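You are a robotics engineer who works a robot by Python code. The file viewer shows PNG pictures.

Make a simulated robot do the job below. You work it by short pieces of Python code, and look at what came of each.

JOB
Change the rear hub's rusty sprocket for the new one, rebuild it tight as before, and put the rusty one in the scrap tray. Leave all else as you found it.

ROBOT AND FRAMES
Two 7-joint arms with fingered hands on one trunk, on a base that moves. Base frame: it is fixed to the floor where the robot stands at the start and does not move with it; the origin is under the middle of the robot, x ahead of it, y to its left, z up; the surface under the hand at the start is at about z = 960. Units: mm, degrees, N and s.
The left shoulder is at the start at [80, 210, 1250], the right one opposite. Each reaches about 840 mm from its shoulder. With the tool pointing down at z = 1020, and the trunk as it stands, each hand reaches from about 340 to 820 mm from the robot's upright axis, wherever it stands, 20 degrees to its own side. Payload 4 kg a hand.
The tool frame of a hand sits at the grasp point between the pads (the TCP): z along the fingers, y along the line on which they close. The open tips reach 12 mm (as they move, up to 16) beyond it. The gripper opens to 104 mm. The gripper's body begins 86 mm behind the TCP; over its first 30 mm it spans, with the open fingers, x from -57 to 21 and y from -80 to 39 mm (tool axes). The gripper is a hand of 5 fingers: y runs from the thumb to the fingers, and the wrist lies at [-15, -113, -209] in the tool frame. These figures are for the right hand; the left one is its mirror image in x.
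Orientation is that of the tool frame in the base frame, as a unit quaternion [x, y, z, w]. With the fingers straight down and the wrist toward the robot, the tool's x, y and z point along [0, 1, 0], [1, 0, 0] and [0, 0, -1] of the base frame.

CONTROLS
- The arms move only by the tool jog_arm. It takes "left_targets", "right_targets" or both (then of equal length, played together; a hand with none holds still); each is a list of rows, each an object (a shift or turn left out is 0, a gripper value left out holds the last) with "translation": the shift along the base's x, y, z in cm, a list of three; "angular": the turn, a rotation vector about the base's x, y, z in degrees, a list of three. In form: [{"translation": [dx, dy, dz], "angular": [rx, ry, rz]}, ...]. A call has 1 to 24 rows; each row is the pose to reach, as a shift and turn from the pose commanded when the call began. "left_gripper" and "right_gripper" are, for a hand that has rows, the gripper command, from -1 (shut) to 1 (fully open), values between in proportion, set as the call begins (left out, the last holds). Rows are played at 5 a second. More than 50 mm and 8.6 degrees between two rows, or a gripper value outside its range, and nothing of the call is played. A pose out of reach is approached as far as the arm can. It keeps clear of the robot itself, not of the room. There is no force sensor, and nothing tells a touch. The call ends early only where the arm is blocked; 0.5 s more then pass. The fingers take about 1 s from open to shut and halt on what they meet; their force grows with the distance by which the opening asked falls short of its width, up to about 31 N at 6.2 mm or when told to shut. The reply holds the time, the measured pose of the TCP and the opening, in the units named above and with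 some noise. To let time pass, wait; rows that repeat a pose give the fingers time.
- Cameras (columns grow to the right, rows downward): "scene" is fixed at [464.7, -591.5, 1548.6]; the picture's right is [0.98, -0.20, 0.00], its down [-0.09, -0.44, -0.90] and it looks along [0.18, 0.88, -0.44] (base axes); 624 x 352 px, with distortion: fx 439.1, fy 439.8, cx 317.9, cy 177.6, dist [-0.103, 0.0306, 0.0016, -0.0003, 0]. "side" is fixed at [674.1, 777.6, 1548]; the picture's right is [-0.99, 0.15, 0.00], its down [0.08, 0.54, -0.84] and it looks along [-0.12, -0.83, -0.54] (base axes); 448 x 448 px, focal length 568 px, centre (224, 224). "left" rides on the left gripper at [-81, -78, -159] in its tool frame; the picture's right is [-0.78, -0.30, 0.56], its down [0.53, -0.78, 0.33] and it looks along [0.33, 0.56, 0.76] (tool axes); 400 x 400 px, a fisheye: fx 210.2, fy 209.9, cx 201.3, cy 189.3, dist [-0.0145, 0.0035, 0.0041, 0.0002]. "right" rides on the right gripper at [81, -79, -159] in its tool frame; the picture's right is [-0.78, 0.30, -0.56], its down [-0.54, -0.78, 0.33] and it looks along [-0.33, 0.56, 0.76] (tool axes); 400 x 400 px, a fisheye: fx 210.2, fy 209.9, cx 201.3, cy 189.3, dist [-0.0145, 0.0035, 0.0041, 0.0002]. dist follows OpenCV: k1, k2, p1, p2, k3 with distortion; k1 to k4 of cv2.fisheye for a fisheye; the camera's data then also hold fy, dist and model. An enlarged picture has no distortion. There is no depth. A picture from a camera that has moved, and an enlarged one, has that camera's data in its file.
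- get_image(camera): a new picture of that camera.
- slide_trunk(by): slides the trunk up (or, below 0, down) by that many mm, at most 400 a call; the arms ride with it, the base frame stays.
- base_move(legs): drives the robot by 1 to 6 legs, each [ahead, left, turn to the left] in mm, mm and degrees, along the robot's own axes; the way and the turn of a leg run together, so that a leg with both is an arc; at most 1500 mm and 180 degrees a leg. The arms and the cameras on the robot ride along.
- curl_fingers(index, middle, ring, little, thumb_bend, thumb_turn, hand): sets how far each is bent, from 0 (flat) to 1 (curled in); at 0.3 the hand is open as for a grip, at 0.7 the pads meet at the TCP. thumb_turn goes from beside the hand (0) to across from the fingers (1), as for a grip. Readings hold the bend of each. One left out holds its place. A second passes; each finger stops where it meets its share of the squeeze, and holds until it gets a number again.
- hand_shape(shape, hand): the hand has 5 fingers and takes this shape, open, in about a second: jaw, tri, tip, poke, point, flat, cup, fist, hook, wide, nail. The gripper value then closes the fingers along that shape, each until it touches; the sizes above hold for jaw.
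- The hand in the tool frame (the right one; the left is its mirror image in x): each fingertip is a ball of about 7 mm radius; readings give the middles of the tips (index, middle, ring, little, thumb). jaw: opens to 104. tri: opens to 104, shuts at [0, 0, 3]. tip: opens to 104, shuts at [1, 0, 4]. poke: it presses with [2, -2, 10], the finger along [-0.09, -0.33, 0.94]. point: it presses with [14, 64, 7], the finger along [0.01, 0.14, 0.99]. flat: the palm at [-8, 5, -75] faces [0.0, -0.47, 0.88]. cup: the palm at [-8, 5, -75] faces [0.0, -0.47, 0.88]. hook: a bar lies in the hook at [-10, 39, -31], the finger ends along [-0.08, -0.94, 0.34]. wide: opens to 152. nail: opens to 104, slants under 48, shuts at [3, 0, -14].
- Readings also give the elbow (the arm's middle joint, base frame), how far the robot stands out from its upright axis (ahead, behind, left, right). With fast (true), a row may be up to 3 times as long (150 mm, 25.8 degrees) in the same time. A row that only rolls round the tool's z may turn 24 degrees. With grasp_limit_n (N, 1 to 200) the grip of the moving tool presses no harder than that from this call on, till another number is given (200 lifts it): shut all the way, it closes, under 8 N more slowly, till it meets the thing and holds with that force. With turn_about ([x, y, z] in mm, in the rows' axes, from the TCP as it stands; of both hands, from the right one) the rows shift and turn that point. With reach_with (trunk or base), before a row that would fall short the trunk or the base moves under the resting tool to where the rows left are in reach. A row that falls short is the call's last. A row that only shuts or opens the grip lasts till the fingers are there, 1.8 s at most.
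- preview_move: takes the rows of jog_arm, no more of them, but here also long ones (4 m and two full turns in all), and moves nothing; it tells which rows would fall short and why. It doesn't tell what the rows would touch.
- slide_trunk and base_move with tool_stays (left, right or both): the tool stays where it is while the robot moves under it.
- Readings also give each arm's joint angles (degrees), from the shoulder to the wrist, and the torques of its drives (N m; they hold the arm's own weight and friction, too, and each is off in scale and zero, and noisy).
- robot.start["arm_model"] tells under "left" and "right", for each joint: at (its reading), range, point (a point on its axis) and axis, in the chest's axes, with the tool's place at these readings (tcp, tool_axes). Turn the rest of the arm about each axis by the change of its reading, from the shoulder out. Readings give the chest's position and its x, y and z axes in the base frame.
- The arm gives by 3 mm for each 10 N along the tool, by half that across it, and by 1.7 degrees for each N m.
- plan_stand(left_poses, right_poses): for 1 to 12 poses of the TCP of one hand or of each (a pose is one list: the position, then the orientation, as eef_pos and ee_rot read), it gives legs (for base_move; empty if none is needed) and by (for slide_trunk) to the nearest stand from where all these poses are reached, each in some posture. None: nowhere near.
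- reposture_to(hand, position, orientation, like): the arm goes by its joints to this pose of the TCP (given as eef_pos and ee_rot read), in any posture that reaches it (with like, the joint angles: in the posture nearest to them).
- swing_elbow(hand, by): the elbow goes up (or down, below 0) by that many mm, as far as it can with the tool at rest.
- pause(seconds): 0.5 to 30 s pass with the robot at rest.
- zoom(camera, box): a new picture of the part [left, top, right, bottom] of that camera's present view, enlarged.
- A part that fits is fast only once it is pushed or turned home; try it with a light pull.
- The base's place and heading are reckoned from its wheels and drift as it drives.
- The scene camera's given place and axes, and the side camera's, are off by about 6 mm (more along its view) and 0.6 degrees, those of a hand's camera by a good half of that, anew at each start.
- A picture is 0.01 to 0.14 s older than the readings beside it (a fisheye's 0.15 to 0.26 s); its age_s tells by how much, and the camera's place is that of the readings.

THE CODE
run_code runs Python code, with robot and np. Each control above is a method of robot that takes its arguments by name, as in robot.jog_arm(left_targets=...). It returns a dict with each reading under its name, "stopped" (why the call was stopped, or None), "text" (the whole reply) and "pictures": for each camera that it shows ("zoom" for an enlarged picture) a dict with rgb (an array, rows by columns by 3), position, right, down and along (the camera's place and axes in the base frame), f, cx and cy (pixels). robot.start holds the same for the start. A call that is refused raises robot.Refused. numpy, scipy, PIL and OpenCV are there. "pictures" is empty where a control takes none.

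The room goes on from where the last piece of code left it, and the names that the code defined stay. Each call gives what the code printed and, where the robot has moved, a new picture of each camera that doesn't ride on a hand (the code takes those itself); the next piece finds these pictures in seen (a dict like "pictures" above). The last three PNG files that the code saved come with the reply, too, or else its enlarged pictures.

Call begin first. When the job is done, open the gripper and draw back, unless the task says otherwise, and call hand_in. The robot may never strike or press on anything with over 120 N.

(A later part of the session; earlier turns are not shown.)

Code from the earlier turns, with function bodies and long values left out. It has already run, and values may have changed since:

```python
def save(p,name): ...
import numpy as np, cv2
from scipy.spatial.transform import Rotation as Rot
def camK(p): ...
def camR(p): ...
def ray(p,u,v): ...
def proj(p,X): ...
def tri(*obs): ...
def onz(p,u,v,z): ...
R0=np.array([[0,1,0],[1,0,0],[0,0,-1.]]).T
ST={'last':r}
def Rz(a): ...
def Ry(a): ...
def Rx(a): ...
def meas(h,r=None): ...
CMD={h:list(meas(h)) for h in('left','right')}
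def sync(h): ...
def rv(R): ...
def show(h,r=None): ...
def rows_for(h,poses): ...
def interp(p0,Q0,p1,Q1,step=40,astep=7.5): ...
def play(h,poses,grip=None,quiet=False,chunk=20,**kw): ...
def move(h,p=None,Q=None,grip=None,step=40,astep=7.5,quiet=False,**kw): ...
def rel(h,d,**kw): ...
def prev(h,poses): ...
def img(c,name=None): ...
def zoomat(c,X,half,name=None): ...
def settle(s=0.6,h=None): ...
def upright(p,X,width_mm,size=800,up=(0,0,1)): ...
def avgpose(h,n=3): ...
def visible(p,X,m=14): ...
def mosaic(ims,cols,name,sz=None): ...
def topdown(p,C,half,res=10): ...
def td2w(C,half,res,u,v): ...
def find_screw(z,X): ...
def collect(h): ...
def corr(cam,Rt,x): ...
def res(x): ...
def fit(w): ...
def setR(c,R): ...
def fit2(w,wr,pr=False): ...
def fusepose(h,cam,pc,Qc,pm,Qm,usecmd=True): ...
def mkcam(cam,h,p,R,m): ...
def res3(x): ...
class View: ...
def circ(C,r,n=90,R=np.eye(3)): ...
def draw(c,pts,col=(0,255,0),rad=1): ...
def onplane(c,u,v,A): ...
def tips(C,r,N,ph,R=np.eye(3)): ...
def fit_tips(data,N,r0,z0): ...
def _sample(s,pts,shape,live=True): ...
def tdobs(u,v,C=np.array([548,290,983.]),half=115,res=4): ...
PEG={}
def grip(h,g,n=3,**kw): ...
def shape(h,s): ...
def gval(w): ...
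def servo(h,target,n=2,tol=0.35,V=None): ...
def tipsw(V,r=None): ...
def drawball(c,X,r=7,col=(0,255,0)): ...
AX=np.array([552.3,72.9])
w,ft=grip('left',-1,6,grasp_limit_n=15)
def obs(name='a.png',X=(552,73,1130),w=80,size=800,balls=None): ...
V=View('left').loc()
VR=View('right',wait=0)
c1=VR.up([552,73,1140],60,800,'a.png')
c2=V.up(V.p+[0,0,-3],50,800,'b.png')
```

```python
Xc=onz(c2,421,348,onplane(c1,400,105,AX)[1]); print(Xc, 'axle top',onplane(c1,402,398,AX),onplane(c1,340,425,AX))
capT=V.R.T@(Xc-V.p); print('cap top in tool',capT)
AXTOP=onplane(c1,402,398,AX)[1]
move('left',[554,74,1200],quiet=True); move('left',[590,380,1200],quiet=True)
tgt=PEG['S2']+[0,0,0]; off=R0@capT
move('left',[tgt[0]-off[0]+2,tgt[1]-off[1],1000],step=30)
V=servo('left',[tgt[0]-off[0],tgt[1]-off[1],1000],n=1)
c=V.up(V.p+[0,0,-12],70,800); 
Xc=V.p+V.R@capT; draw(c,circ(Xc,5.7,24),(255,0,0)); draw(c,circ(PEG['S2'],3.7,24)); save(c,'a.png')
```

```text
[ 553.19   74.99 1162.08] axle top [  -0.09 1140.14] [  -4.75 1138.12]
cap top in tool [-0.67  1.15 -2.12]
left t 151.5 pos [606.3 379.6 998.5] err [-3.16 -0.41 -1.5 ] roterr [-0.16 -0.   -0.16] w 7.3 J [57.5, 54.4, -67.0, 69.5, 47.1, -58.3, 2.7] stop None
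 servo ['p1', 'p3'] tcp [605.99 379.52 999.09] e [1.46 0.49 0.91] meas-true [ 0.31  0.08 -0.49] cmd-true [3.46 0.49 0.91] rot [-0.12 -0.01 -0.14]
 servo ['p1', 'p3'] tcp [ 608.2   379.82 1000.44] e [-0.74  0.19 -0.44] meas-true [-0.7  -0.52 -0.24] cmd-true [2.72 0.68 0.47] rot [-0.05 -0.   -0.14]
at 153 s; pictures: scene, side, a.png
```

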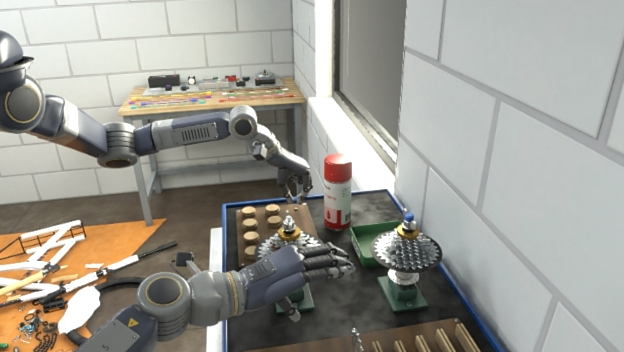

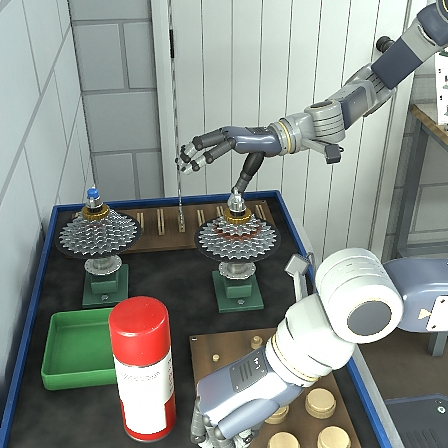

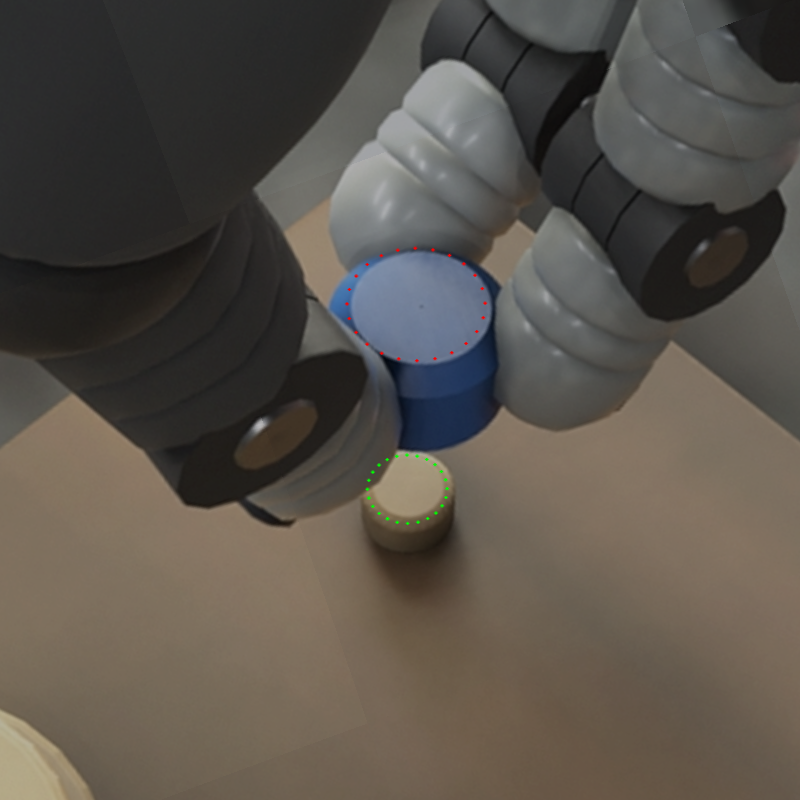

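```python
rel('left',[0.3,0.2,-15],step=5,quiet=True)
V=View('left').loc(); 
e=np.array([608.5,380,V.p[2]])-V.p; print(e)
rel('left',[e[0]*0.7,e[1]*0.7,980.8-V.p[2]],step=1.5)
V=View('left').loc(); c=V.up(V.p+[0,0,-5],60,700,'a.png')
```

```text
left loc ['p1', 'p3'] shift [ 0.18 -0.23 -0.74  0.01 -0.01 -0.05] res 0.11498197508285468 tcp [609.12 380.12 985.33]
[-0.62 -0.12  0.  ]
left t 155.7 pos [609.  379.7 981.2] err [-1.79 -0.92 -0.18] roterr [-0.16 -0.   -0.16] w 7.3 J [56.8, 53.1, -67.0, 67.2, 46.6, -56.0, 1.6] stop None
left loc ['p1', 'p3'] shift [-0.55  0.25  0.65 -0.    0.02 -0.04] res 0.11991702415970724 tcp [608.08 379.86 981.73]
at 156 s; pictures: scene, side, a.png
```

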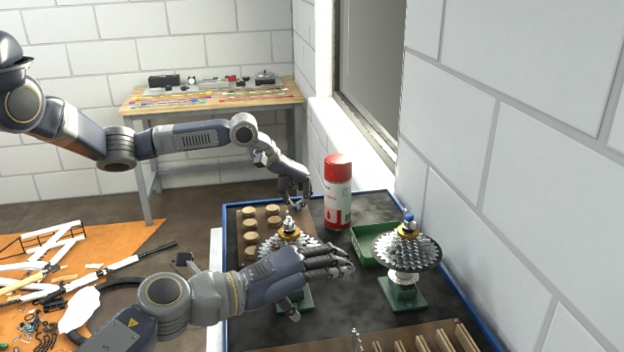

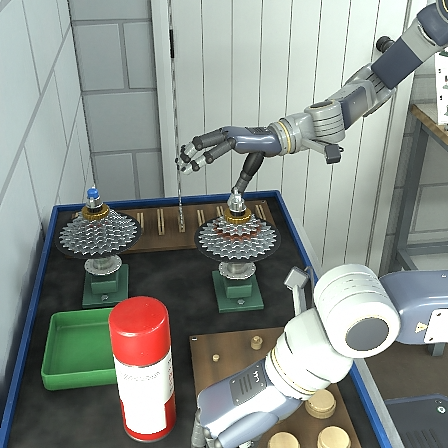

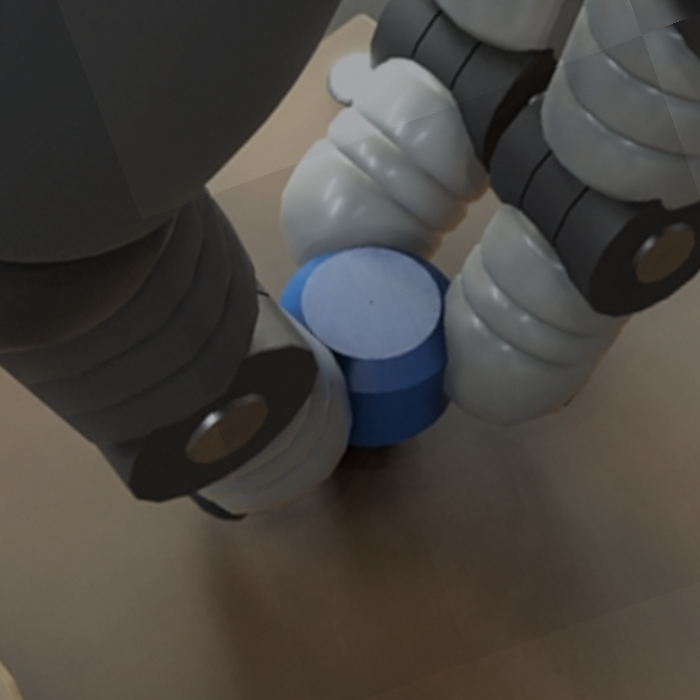

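```python
rel('left',[0.2,0,-2],step=1)
print(grip('left',-0.6,4)); print(grip('left',-0.35,3))
rel('left',[0,0,25],step=6)
V=View('left').loc(); c=V.up(PEG['S2'],50,700); draw(c,circ([*PEG['S2'][:2],978.4],5.7,24),(255,0,0)); draw(c,circ([*PEG['S2'][:2],968.5],7.9,24),(255,0,0)); save(c,'a.png')
```

```text
left t 157.1 pos [609.  380.1 979.8] err [-1.99 -0.52  0.42] roterr [-0.16 -0.   -0.16] w 7.7 J [56.6, 53.0, -67.0, 66.8, 46.6, -55.7, 1.4] stop None
(18.3, array([[ -9.9,  17.5,   3.7],
       [  8.1,  17.6,   4.2],
       [ 25.1,  -7. , -55.8],
       [ 36.4,  -7.8, -62.4],
       [ -0.2, -18.8,   2.9]]))
(29.1, array([[ -9.2,  21.6,   4.3],
       [  8.4,  22.6,   4.7],
       [ 25.1,  -7. , -55.8],
       [ 36.4,  -7.8, -62.4],
       [  0.2, -22.2,   3.5]]))
left t 162.2 pos [ 608.1  378.8 1005.5] err [-2.89 -1.82  1.12] roterr [-0.16 -0.   -0.16] w 33.3 J [57.2, 55.4, -67.1, 69.3, 47.8, -58.5, 3.1] stop None
left loc ['p1', 'p3', 'p4'] shift [ 0.26 -0.09 -0.19  0.02 -0.07 -0.04] res 0.9908041097679958 tcp [ 608.68  379.4  1004.42]
at 163 s; pictures: scene, side, a.png
```

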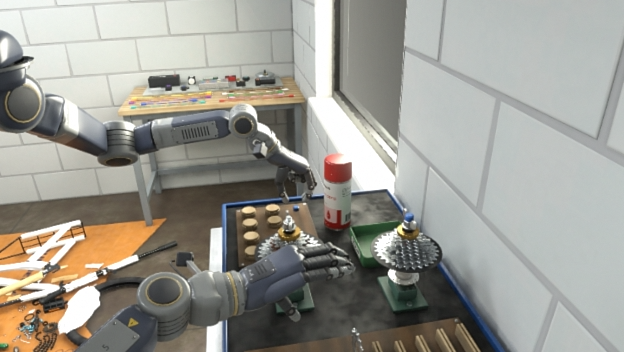

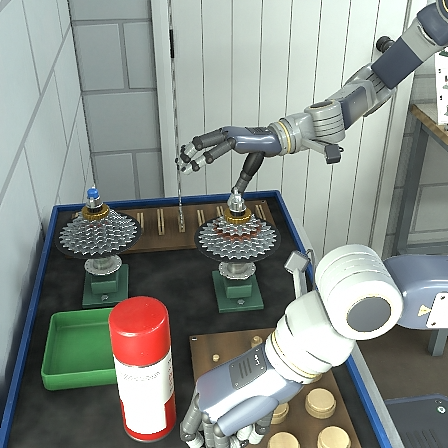

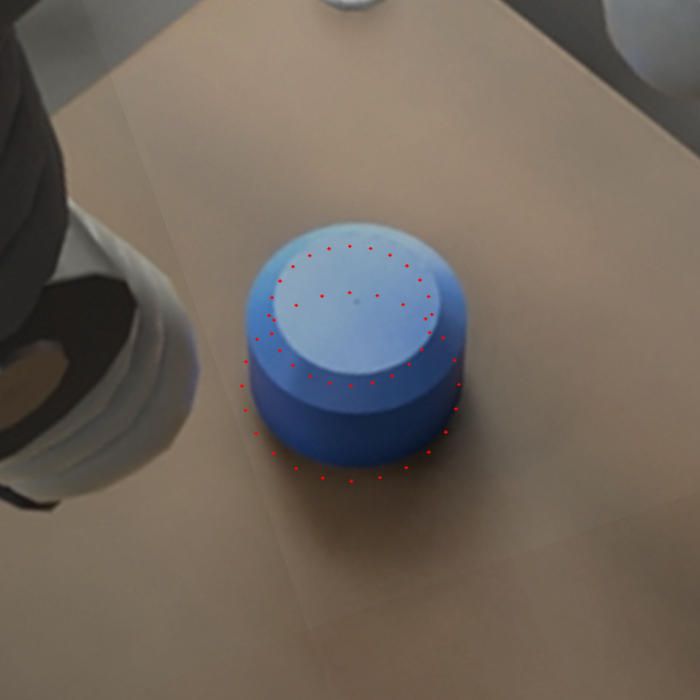

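```python
CAPXY=onz(c,357,301,979)[:2]; print(CAPXY)
move('left',[600,375,1190],step=30,quiet=True); shape('left','poke'); print(ST['last']['left_fingertips'],ST['last']['left_bend'])
QW=Rz(-20)@R0
move('left',[552,73,1190],QW)
for a in(-120,-100,-80,40,60,80):
    print(a,end=' '); prev('left',interp(CMD['left'][0],CMD['left'][1],[552,73,1110],Rz(a)@R0,400,20))
c=obs(X=(552,73,1170),w=130)
```

```text
[609.48 379.51]
[[-0.8, 11.1, 5.5], [9.5, -3.2, -42.0], [26.0, -7.3, -48.5], [37.9, -9.7, -56.1], [-36.3, 40.3, -30.5]] [0.62, 0.9, 0.91, 0.92, 0.0, 0.06]
left t 169.2 pos [ 551.    72.1 1190. ] err [-1.  -0.9  0. ] roterr [ 0.09  0.07 -0.11] w 0.1 J [28.5, 74.7, -63.8, 94.2, 52.9, -86.1, 34.0] stop None
-120 every row is in reach
left fingertips at the last pose, as now bent (base frame): [[550.0, 81.0, 1110.0], [559.0, 71.0, 1157.0], [575.0, 66.0, 1165.0], [586.0, 62.0, 1171.0], [533.0, 75.0, 1148.0]]
-100 every row is in reach
left fingertips at the last pose, as now bent (base frame): [[547.0, 81.0, 1110.0], [559.0, 74.0, 1157.0], [576.0, 75.0, 1165.0], [588.0, 75.0, 1171.0], [533.0, 69.0, 1148.0]]
-80 every row is in reach
left fingertips at the last pose, as now bent (base frame): [[545.0, 80.0, 1110.0], [558.0, 77.0, 1157.0], [573.0, 84.0, 1165.0], [585.0, 88.0, 1171.0], [535.0, 64.0, 1148.0]]
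40 every row is in reach
left fingertips at the last pose, as now bent (base frame): [[546.0, 64.0, 1110.0], [542.0, 77.0, 1157.0], [529.0, 87.0, 1165.0], [519.0, 95.0, 1171.0], [565.0, 64.0, 1148.0]]
60 every row is in reach
left fingertips at the last pose, as now bent (base frame): [[549.0, 64.0, 1110.0], [541.0, 74.0, 1157.0], [525.0, 79.0, 1165.0], [513.0, 83.0, 1171.0], [567.0, 70.0, 1148.0]]
80 every row is in reach
left fingertips at the last pose, as now bent (base frame): [[552.0, 64.0, 1110.0], [541.0, 71.0, 1157.0], [524.0, 70.0, 1165.0], [512.0, 70.0, 1171.0], [567.0, 76.0, 1148.0]]
at 169 s; pictures: scene, side, a.png
```

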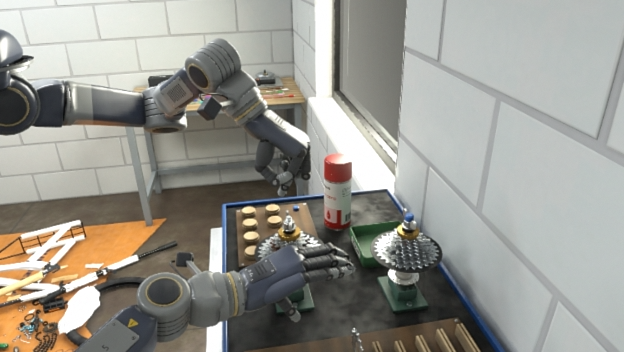

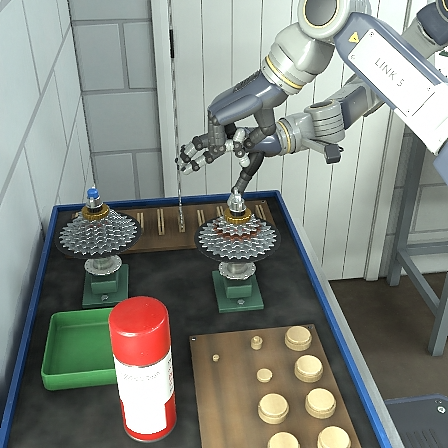

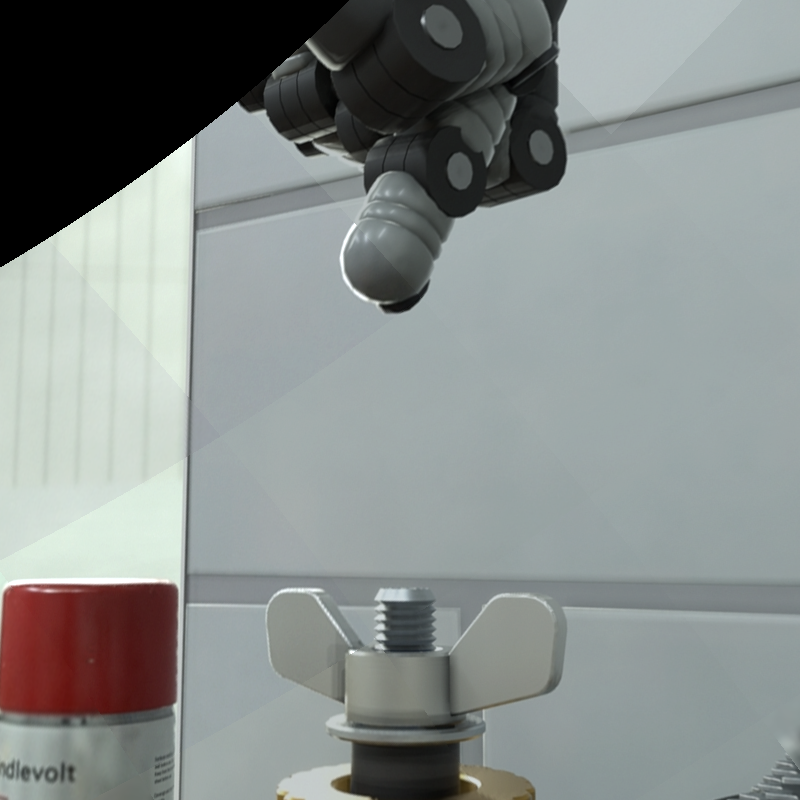

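```python
QP=Rz(-15)@Ry(-20)@R0
move('left',[560,90,1180],QP); settle(0.5); print(ST['last']['left_fingertips'])
BALL=np.array(ST['last']['left_fingertips'][0])
BIAS=np.array([2.0,0.3,0.0])
def ballpose(a,z,r=23.,Q=None):
    Q=QP if Q is None else Q
    return (np.array([AX[0]+r*np.cos(np.radians(a)),AX[1]+r*np.sin(np.radians(a)),z])-Q@BALL+BIAS,Q)
move('left',*ballpose(45,1150),step=15,quiet=True); move('left',*ballpose(45,1132.5),step=6)
V=View('left').loc(); X=tipsw(V)[0]; print(X,np.hypot(*(X[:2]-AX)),np.degrees(np.arctan2(*(X[:2]-AX)[::-1])))
c=obs(); c=V.up([552,73,1130],90,700,'b.png')
```

```text
left t 170.3 pos [ 559.7   90.3 1180.4] err [-0.3  0.3  0.4] roterr [-0.1  -0.11  0.05] w 0.1 J [40.1, 62.9, -72.0, 109.8, 29.1, -71.8, 43.3] stop None
[[-3.6, -8.1, -0.1], [9.3, -3.3, -47.4], [24.7, -6.7, -54.5], [36.9, -9.5, -60.6], [-15.4, 5.3, -38.6]]
left t 173.0 pos [ 576.5   91.5 1135.2] err [-2.38  0.54  0.02] roterr [-0.08  0.05  0.05] w 0.1 J [40.9, 57.3, -75.8, 104.7, 24.0, -64.6, 41.3] stop None
left loc ['r3', 'p2'] shift [-0.05 -0.16  0.39 -0.01 -0.01 -0.03] res 0.27346944608333806 tcp [ 576.7    90.95 1135.5 ]
[ 568.39   89.45 1132.83] 23.080565667667766 45.81771621014937
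at 173 s; pictures: scene, side, a.png, b.png
```

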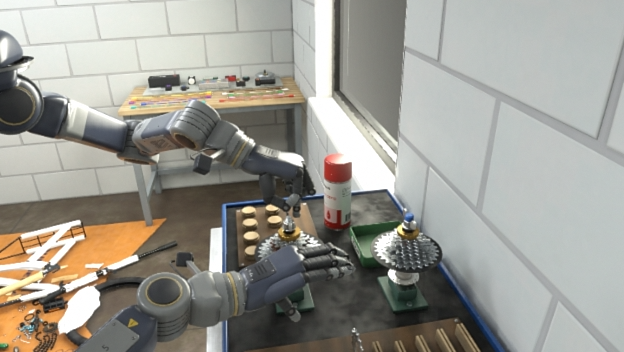

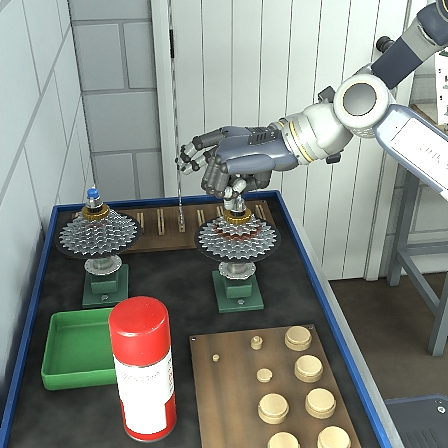

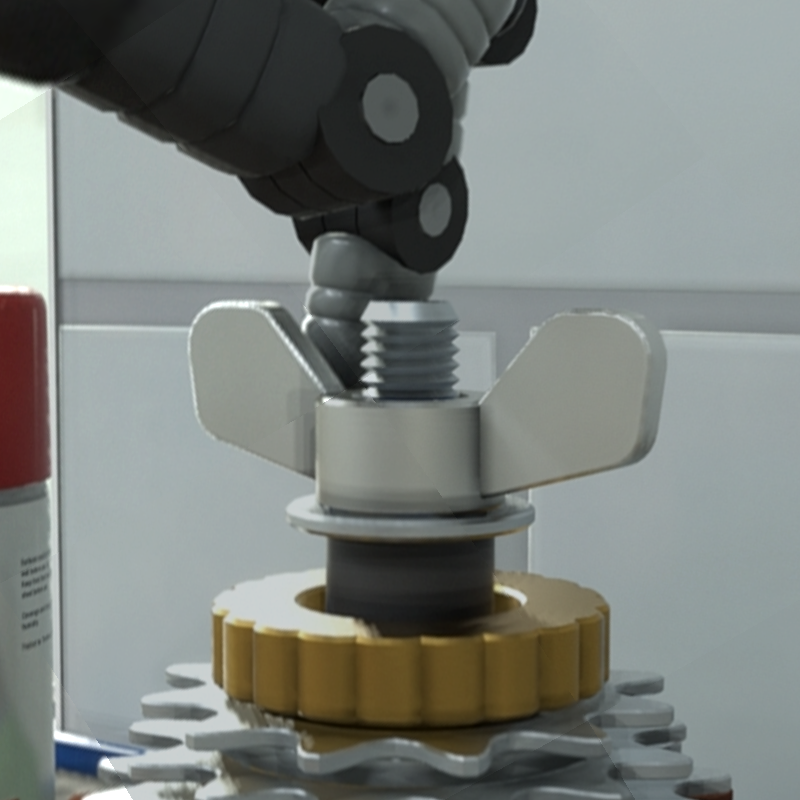

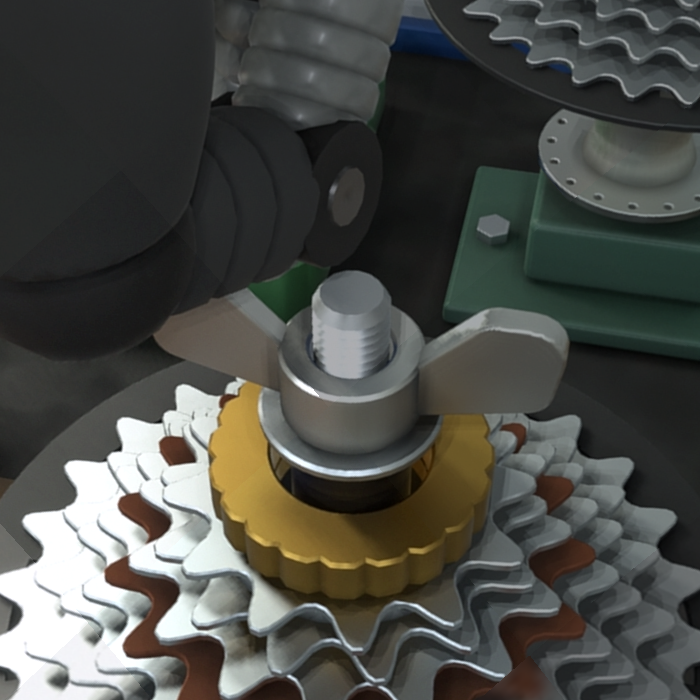

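```python
AM=robot.start['arm_model']
def fk(h,r):
    m=AM[h]; q=np.array(r[h+'_joint angles'])-np.array(m['at']); R=np.eye(3); t=np.zeros(3); P_=[];A_=[]
    for i in range(7):
        p=R@np.array(m['point'][i])+t; a=R@np.array(m['axis'][i]); P_.append(p);A_.append(a)
        D=Rot.from_rotvec(a/np.linalg.norm(a)*np.radians(q[i])).as_matrix(); R=D@R; t=D@(t-p)+p
    C=np.array(r['chest axes']).T; c=np.array(r['chest position'])
    return np.array(P_)@C.T+c,np.array(A_)@C.T,C@(R@np.array(m['tcp'])+t)+c
def force(h,r,tau0,X=None):
    P_,A_,T=fk(h,r); X=T if X is None else X
    J=np.cross(A_,(X-P_)/1000); d=np.array(r[h+'_joint torques'])-tau0; W=1/np.array([1.2,1.5,1.5,1.,.4,.3,.15])
    return -np.linalg.lstsq(J*W[:,None],d*W,rcond=None)[0]
print(fk('left',ST['last'])[2])
play('left',[ballpose(a,1132.5) for a in(50,55,60)],quiet=True); tau0=np.array(ST['last']['left_joint torques']); print(tau0)
for a in(64,68,72,76,80,84,88):
    play('left',[ballpose(a,1132.5)],quiet=True); r=ST['last']; p,R=meas('left'); X=p+R@np.array(r['left_fingertips'][0])
    print(a,'ang',np.degrees(np.arctan2(*(X[:2]-AX)[::-1])).round(1),'r',np.hypot(*(X[:2]-AX)).round(1),'z',X[2].round(1),'tip',r['left_fingertips'][0],'err',p-CMD['left'][0],'F',force('left',r,tau0),np.array(r['left_joint torques'])-tau0)
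c=obs()
```

```text
[ 572.39   90.25 1138.12]
[ 1.7  10.21  7.87  5.75 -0.75  0.5   0.14]
64 ang 64.7 r 22.7 z 1132.3 tip [-3.6, -8.1, -0.1] err [-2.4  -0.47 -0.18] F [-0.89  0.68  0.97] [-0.17 -0.82 -0.59 -0.05 -0.07  0.03  0.05]
68 ang 67.4 r 23.4 z 1132.9 tip [-3.6, -8.1, -0.1] err [-1.63 -0.02  0.42] F [-0.78  0.5   1.29] [-0.09 -1.14 -0.33 -0.19  0.02 -0.01 -0.04]
72 ang 68.8 r 23.7 z 1133.0 tip [-3.6, -8.1, -0.1] err [-0.52 -0.07  0.52] F [-0.2   0.51  0.7 ] [-0.19 -0.9  -0.36  0.08  0.02  0.01  0.01]
76 ang 72.9 r 24.2 z 1132.9 tip [-3.6, -5.6, 1.3] err [-3.18  1.28  0.82] F [0.31 0.06 1.29] [ 0.06 -1.01 -0.34 -0.16  0.16 -0.17 -0.03]
80 ang 68.9 r 24.0 z 1131.9 tip [-2.6, -2.8, 2.2] err [-3.21 -0.05 -0.28] F [-0.21  0.8   1.71] [-0.32 -1.04 -1.01 -0.06  0.15 -0.07  0.  ]
84 ang 71.1 r 23.6 z 1133.7 tip [-2.4, -4.5, -0.1] err [-0.32 -1.07 -0.08] F [ 2.55 -0.    0.8 ] [-0.23 -0.87 -1.    0.47  0.38 -0.27 -0.01]
88 ang 74.4 r 24.7 z 1132.5 tip [-2.7, -3.8, 1.2] err [-0.72  0.82 -0.28] F [3.01 0.3  0.23] [-0.41 -1.19 -0.92  0.85  0.41 -0.15 -0.02]
at 180 s; pictures: scene, side, a.png
```

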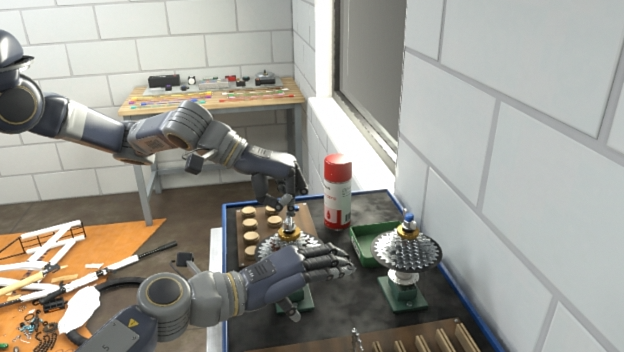

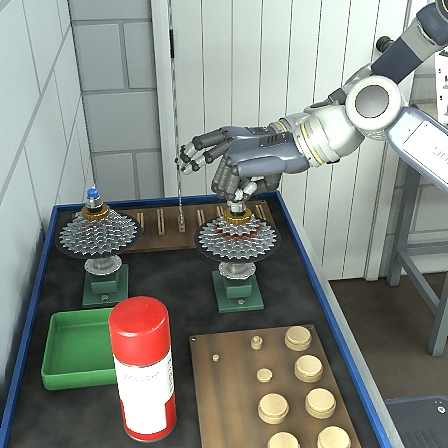

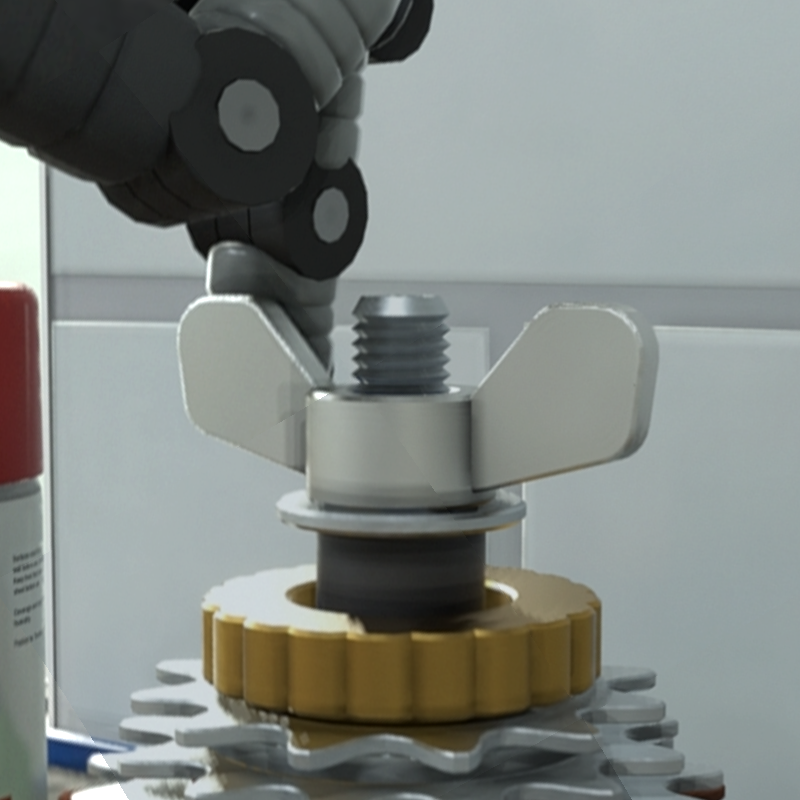

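```python
def ballstate(tag=''):
    r=ST['last']; p,R=meas('left'); X=p+R@np.array(r['left_fingertips'][0]); a=np.degrees(np.arctan2(*(X[:2]-AX)[::-1]))
    print(tag,'ang',a.round(1),'r',np.hypot(*(X[:2]-AX)).round(1),'z',X[2].round(1),'tip',r['left_fingertips'][0],'err',p-CMD['left'][0],'F',force('left',r,tau0)); return a,X
for k in range(6):
    rel('left',[-2.5,-0.3,0],quiet=True); a,X=ballstate(k)
    if a>82 or X[2]>1137: break
c=obs()
```

```text
0 ang 73.7 r 21.3 z 1133.3 tip [-3.3, -2.5, 1.5] err [-0.02 -1.28  0.42] F [5.84 0.23 0.15]
1 ang 68.6 r 23.5 z 1132.7 tip [-2.1, 0.0, 3.1] err [1.98 0.02 0.42] F [6.67 0.71 0.01]
2 ang 69.7 r 22.4 z 1132.9 tip [-2.3, 1.9, 3.1] err [1.98 0.12 0.02] F [9.57 1.23 1.  ]
3 ang 70.9 r 22.6 z 1132.8 tip [-1.8, 3.5, 3.9] err [2.28 0.72 0.12] F [11.09  1.1   1.46]
4 ang 74.7 r 22.9 z 1132.8 tip [-1.8, 3.5, 3.9] err [3.38 1.72 0.12] F [9.71 2.21 2.08]
5 ang 84.7 r 22.8 z 1132.6 tip [-1.8, 3.5, 3.9] err [ 1.98  2.62 -0.08] F [10.18  2.15  0.96]
at 184 s; pictures: scene, side, a.png
```

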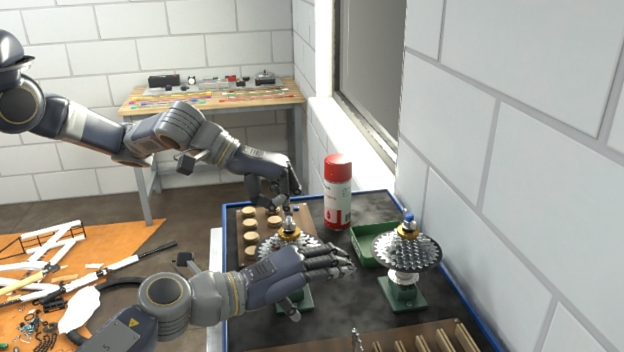

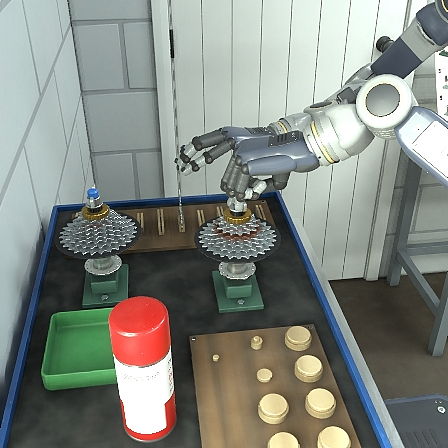

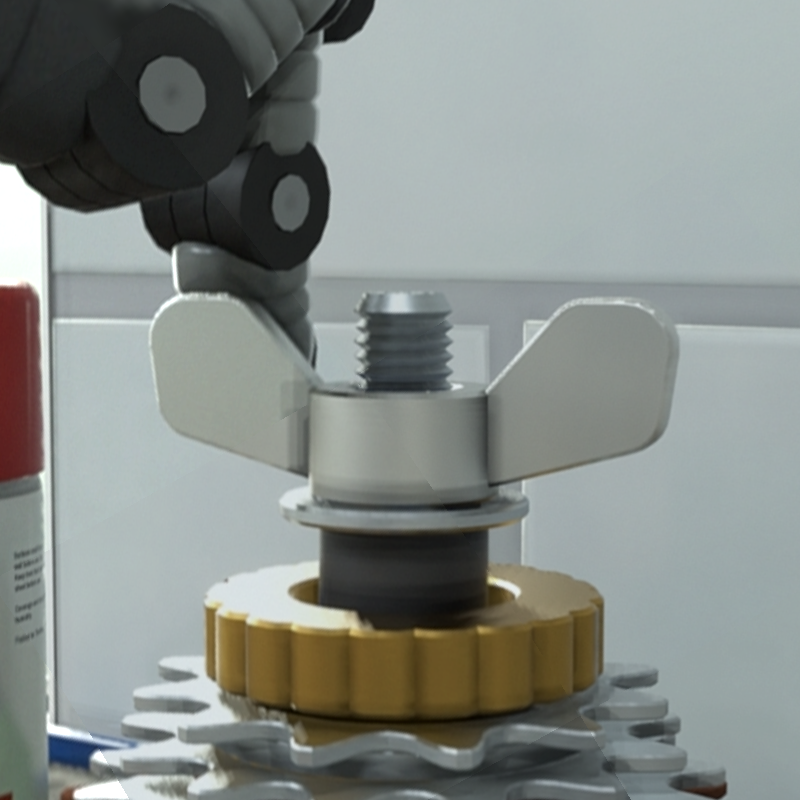

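```python
def tang(a,s=1): return s*np.array([-np.sin(np.radians(a)),np.cos(np.radians(a)),0])
for k in range(12):
    cb=CMD['left'][0]+QP@BALL-BIAS; dfl=max(0,(cb-X)@tang(a))
    p,_=ballpose(a+7,1132.7); play('left',[(p+tang(a+5)*dfl*0.95,QP)],quiet=True); a,X=ballstate('d %.1f'%dfl)
    if dfl<2.5: break
c=obs()
```

```text
d 16.1 ang 88.7 r 22.6 z 1133.9 tip [-1.8, 3.5, 3.9] err [2.15 0.62 1.02] F [9.17 0.39 0.27]
d 16.5 ang 98.1 r 21.9 z 1132.7 tip [-1.8, 3.5, 3.9] err [ 0.5   0.93 -0.18] F [6.68 1.8  2.57]
d 14.7 ang 102.6 r 21.5 z 1132.7 tip [-1.8, 3.5, 3.9] err [ 0.53  3.05 -0.18] F [6.91 2.75 1.02]
d 14.9 ang 93.4 r 16.5 z 1133.6 tip [0.1, 9.4, 6.2] err [-0.68  0.01  0.82] F [3.42 0.75 1.  ]
d 20.2 ang 106.0 r 21.0 z 1132.9 tip [-1.3, 6.5, 5.2] err [-0.31  1.88  0.12] F [ 7.53  0.92 -0.21]
d 16.7 ang 150.4 r 30.5 z 1132.7 tip [-5.4, -8.6, 0.3] err [-3.88  0.93  0.52] F [0.79 2.75 1.05]
d 0.0 ang 158.7 r 23.6 z 1133.0 tip [-4.5, -7.4, 0.1] err [-3.18  0.48  0.22] F [-1.07  2.76 -0.06]
at 189 s; pictures: scene, side, a.png
```

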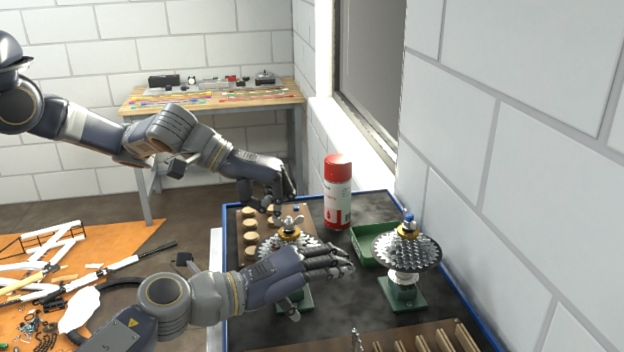

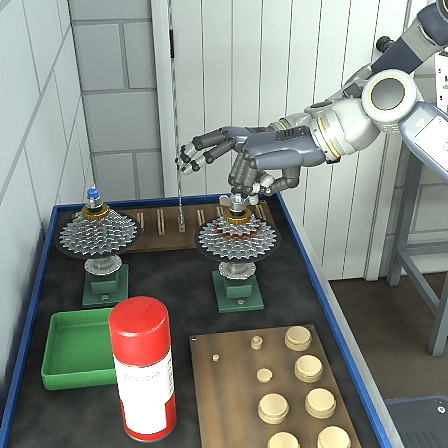

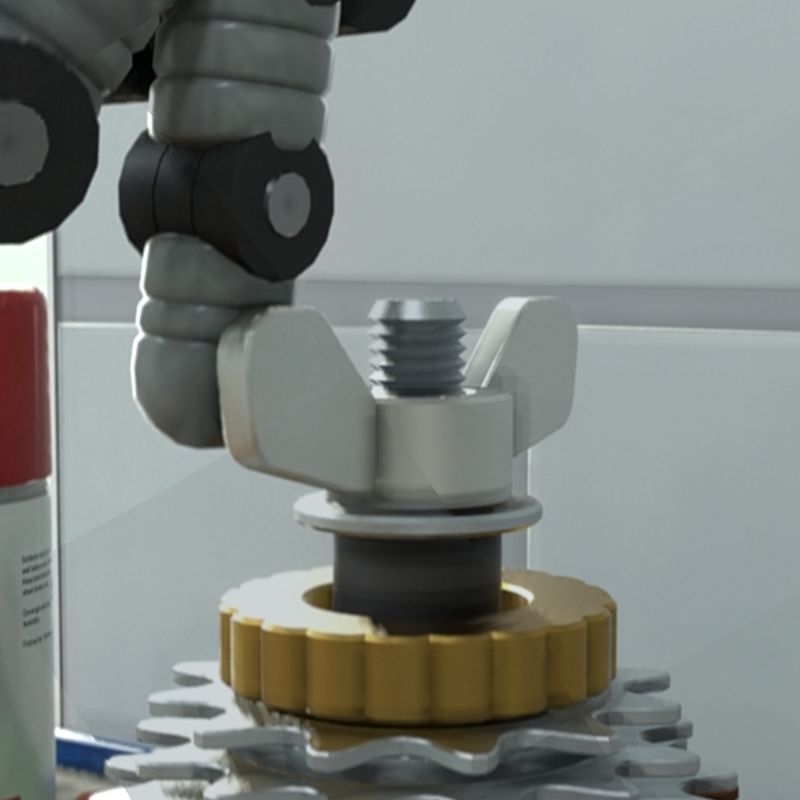

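```python
ANG=160.; ZB=1132.8
def spin(turns,dz,step=15,r=23.):
    global ANG,ZB
    n=int(round(abs(turns)*360/step)); sg=np.sign(turns)
    poses=[ballpose(ANG+sg*step*(k+1),ZB+dz*(k+1)/n,r) for k in range(n)]
    ok=play('left',poses,quiet=True,chunk=24); ANG+=sg*step*n; ZB+=dz; ballstate('ANG %d'%ANG); return ok
def nutz(c):
    pass
spin(1,1.2)
c=obs(w=60)
```

```text
ANG 520 ang 139.8 r 16.9 z 1134.3 tip [-2.1, 1.1, 2.5] err [-2.9   3.74 -0.38] F [0.92 4.03 1.8 ]
at 194 s; pictures: scene, side, a.png
```

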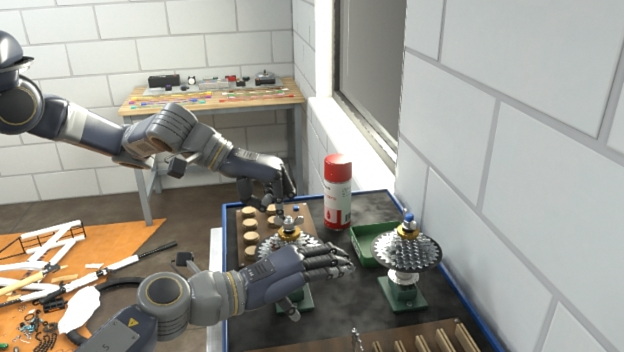

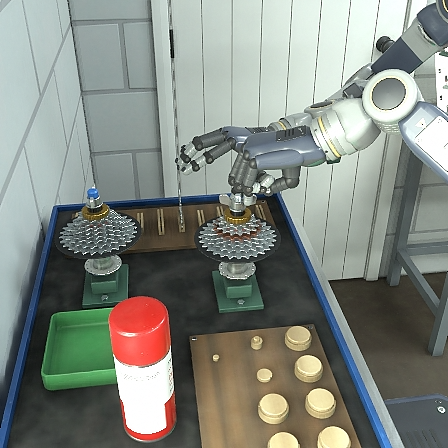

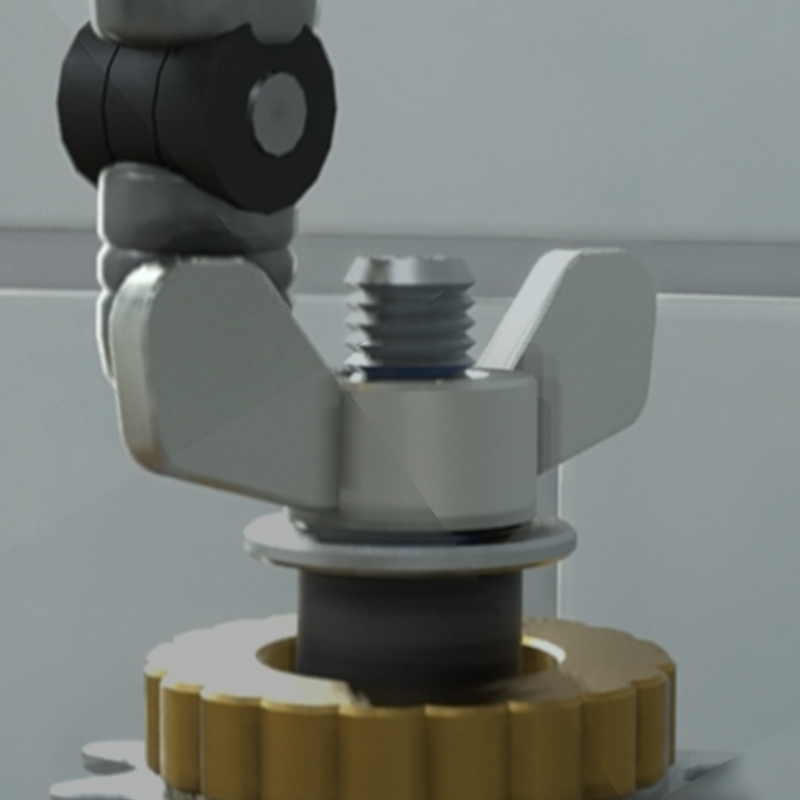

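```python
for k in range(8): spin(0.125,0.16,r=24)
c=obs(w=60)
```

```text
ANG 565 ang -147.8 r 18.5 z 1135.1 tip [-3.4, -1.1, 1.4] err [-2.77  1.64 -0.04] F [-2.92  2.25  1.07]
ANG 610 ang -89.0 r 24.1 z 1134.0 tip [-2.1, 1.2, 3.0] err [-3.21 -0.75 -0.6 ] F [-2.85  0.28  1.15]
ANG 655 ang -43.5 r 33.8 z 1136.5 tip [-1.9, 3.8, 3.5] err [-0.06 -0.25  1.34] F [-1.03  0.46  1.47]
ANG 700 ang -17.8 r 33.2 z 1135.6 tip [-3.2, 0.1, 2.6] err [-1.37 -0.39  0.68] F [-3.15  0.9   2.08]
ANG 745 ang 15.6 r 31.2 z 1135.0 tip [-1.4, -1.0, 3.2] err [-1.77 -2.14  0.82] F [-1.43  0.52  0.95]
ANG 790 ang 48.9 r 28.1 z 1134.5 tip [-1.8, 1.0, 3.1] err [-1.53 -0.95 -0.54] F [-1.11  0.56  1.28]
ANG 835 ang 91.8 r 20.1 z 1135.2 tip [-1.8, 1.0, 3.1] err [-2.27 -1.15  0.  ] F [-2.04  0.83  1.72]
ANG 880 ang 145.1 r 16.0 z 1136.7 tip [-1.8, 1.0, 3.1] err [-2.36  1.39  1.34] F [1.57 2.85 0.16]
at 203 s; pictures: scene, side, a.png
```

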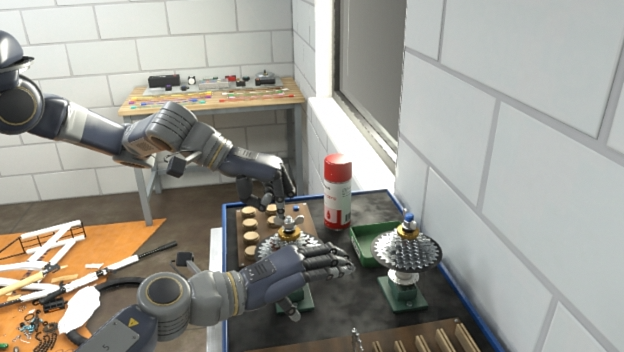

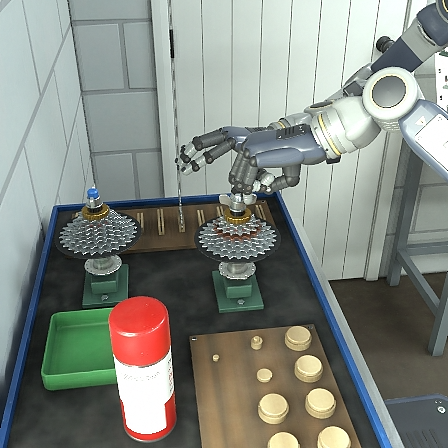

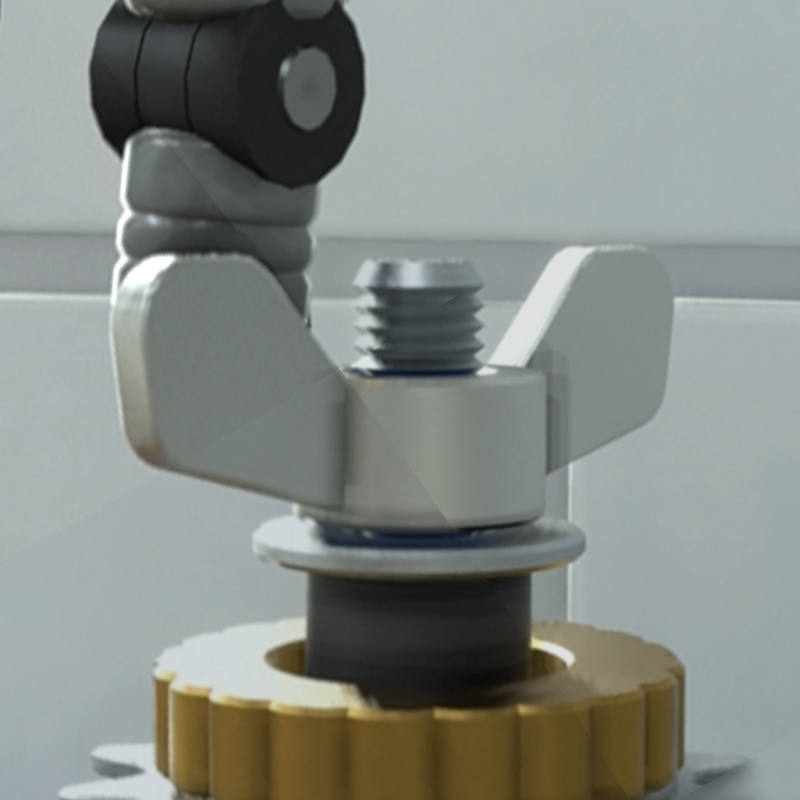

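```python
BALL=np.array([-2.2,-0.5,2.7]); BIAS=np.array([2.0,0.0,0.0]); ZB=1134.0; ANG=ANG-5
move('left',*ballpose(ANG,ZB,21),step=4,quiet=True); ballstate()
for k in range(8): spin(0.125,0.19,r=21)
c=obs(w=60)
```

```text
ang 155.9 r 21.7 z 1134.6 tip [-3.8, -1.5, 1.6] err [-1.1   1.18 -0.11] F [0.82 2.4  1.08]
ANG 920 ang -160.2 r 21.5 z 1135.6 tip [-2.0, 1.1, 3.1] err [-4.1   0.14  1.2 ] F [-1.87  2.4   0.71]
ANG 965 ang -117.0 r 21.8 z 1136.1 tip [-2.6, -0.8, 1.9] err [-2.36 -0.11  1.11] F [-5.3   2.66  3.77]
ANG 1010 ang -82.2 r 20.0 z 1134.3 tip [-2.7, -3.9, 2.3] err [-3.11 -0.51  0.52] F [-2.78 -0.57 -0.3 ]
ANG 1055 ang -26.4 r 20.2 z 1134.8 tip [-2.3, -0.4, 3.0] err [-3.06  0.03  0.33] F [-3.68 -0.94  1.48]
ANG 1100 ang 13.1 r 28.2 z 1134.6 tip [-1.4, 5.8, 5.1] err [-0.96  0.18 -0.26] F [-1.61 -0.32  1.79]
ANG 1145 ang 59.1 r 22.3 z 1135.3 tip [-2.1, 1.4, 3.1] err [-1.31  0.53 -0.15] F [0.08 0.91 1.28]
ANG 1190 ang 120.4 r 24.1 z 1136.6 tip [-3.7, -5.9, -0.6] err [-0.65  0.92 -0.04] F [0.08 1.87 2.22]
ANG 1235 ang 161.4 r 27.2 z 1135.9 tip [-4.1, -7.1, -0.2] err [-1.3  -0.22 -0.13] F [-0.33  2.3   1.47]
at 212 s; pictures: scene, side, a.png
```

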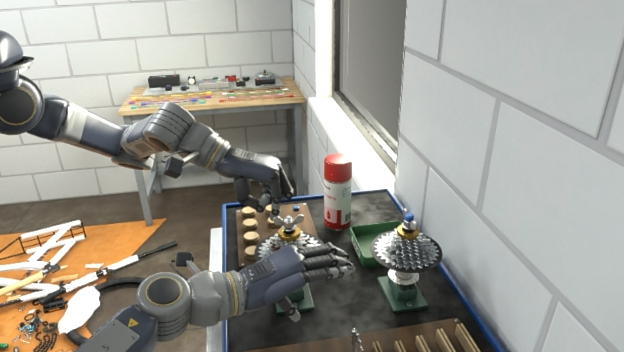

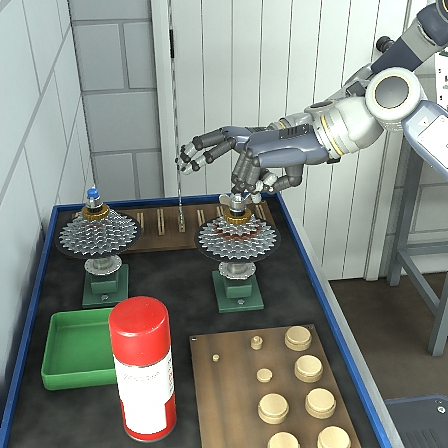

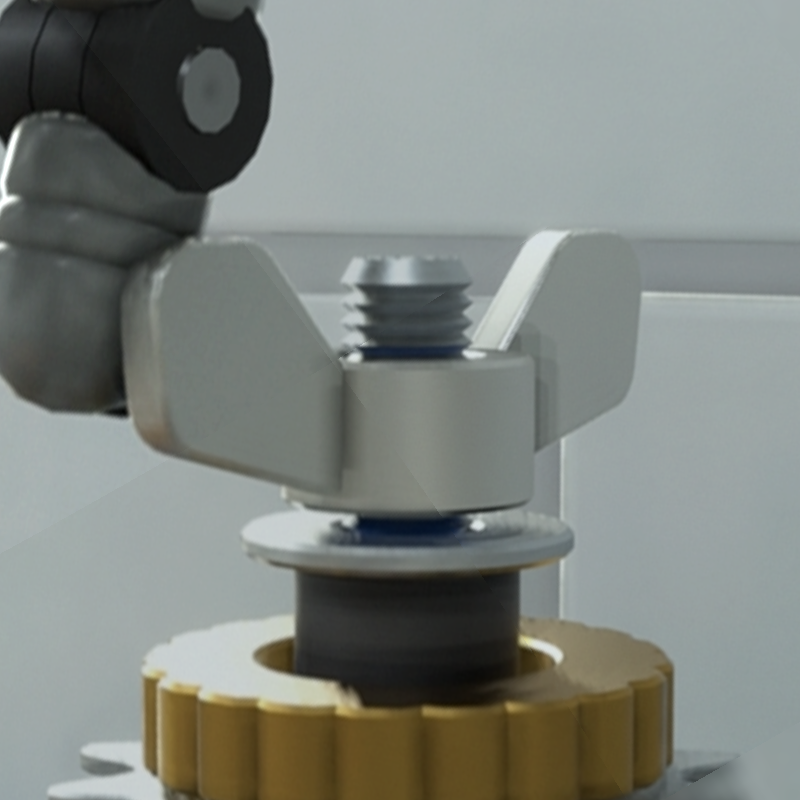

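```python
BALL=np.array([-2.4,-1.2,2.2]); ims=[]
def quick(X=(552,73,1133),w=60,size=400):
    return View('right',wait=0).up(X,w,size)
for k in range(2):
    for j in range(4): spin(0.25,0.375,r=20)
    ims.append(quick(size=500)['rgb'])
mosaic(ims,2,'a.png')
```

```text
ANG 1325 ang -129.2 r 23.7 z 1136.0 tip [-3.6, -7.9, 0.3] err [-1.53 -0.89  0.63] F [-3.63  1.87  1.8 ]
ANG 1415 ang -36.5 r 16.4 z 1135.8 tip [-3.1, -5.1, 0.4] err [-2.61 -1.77 -0.85] F [-4.83 -1.2   1.58]
ANG 1505 ang 75.9 r 17.7 z 1139.3 tip [-4.8, -5.3, 0.2] err [-1.14  0.15  2.18] F [0.54 0.34 1.72]
ANG 1595 ang 160.2 r 28.1 z 1138.9 tip [-3.8, -8.1, -0.8] err [-2.66  0.43  1.4 ] F [-0.31  1.9   1.17]
ANG 1685 ang -128.3 r 22.8 z 1137.9 tip [-2.6, -7.3, 0.6] err [-1.53 -1.19  1.03] F [-3.77  1.31  0.49]
ANG 1775 ang -36.1 r 17.7 z 1138.3 tip [-3.3, -4.3, 1.2] err [-2.41 -1.97  0.65] F [-5.45 -0.78  2.39]
ANG 1865 ang 60.5 r 19.5 z 1138.0 tip [-3.2, -1.9, 2.0] err [ 0.06 -0.55 -0.12] F [ 2.02 -0.74  0.73]
ANG 1955 ang 160.8 r 28.3 z 1140.5 tip [-4.0, -9.4, -2.0] err [-1.36  0.03  0.8 ] F [-1.09  1.62  1.53]
at 226 s; pictures: scene, side, a.png
```

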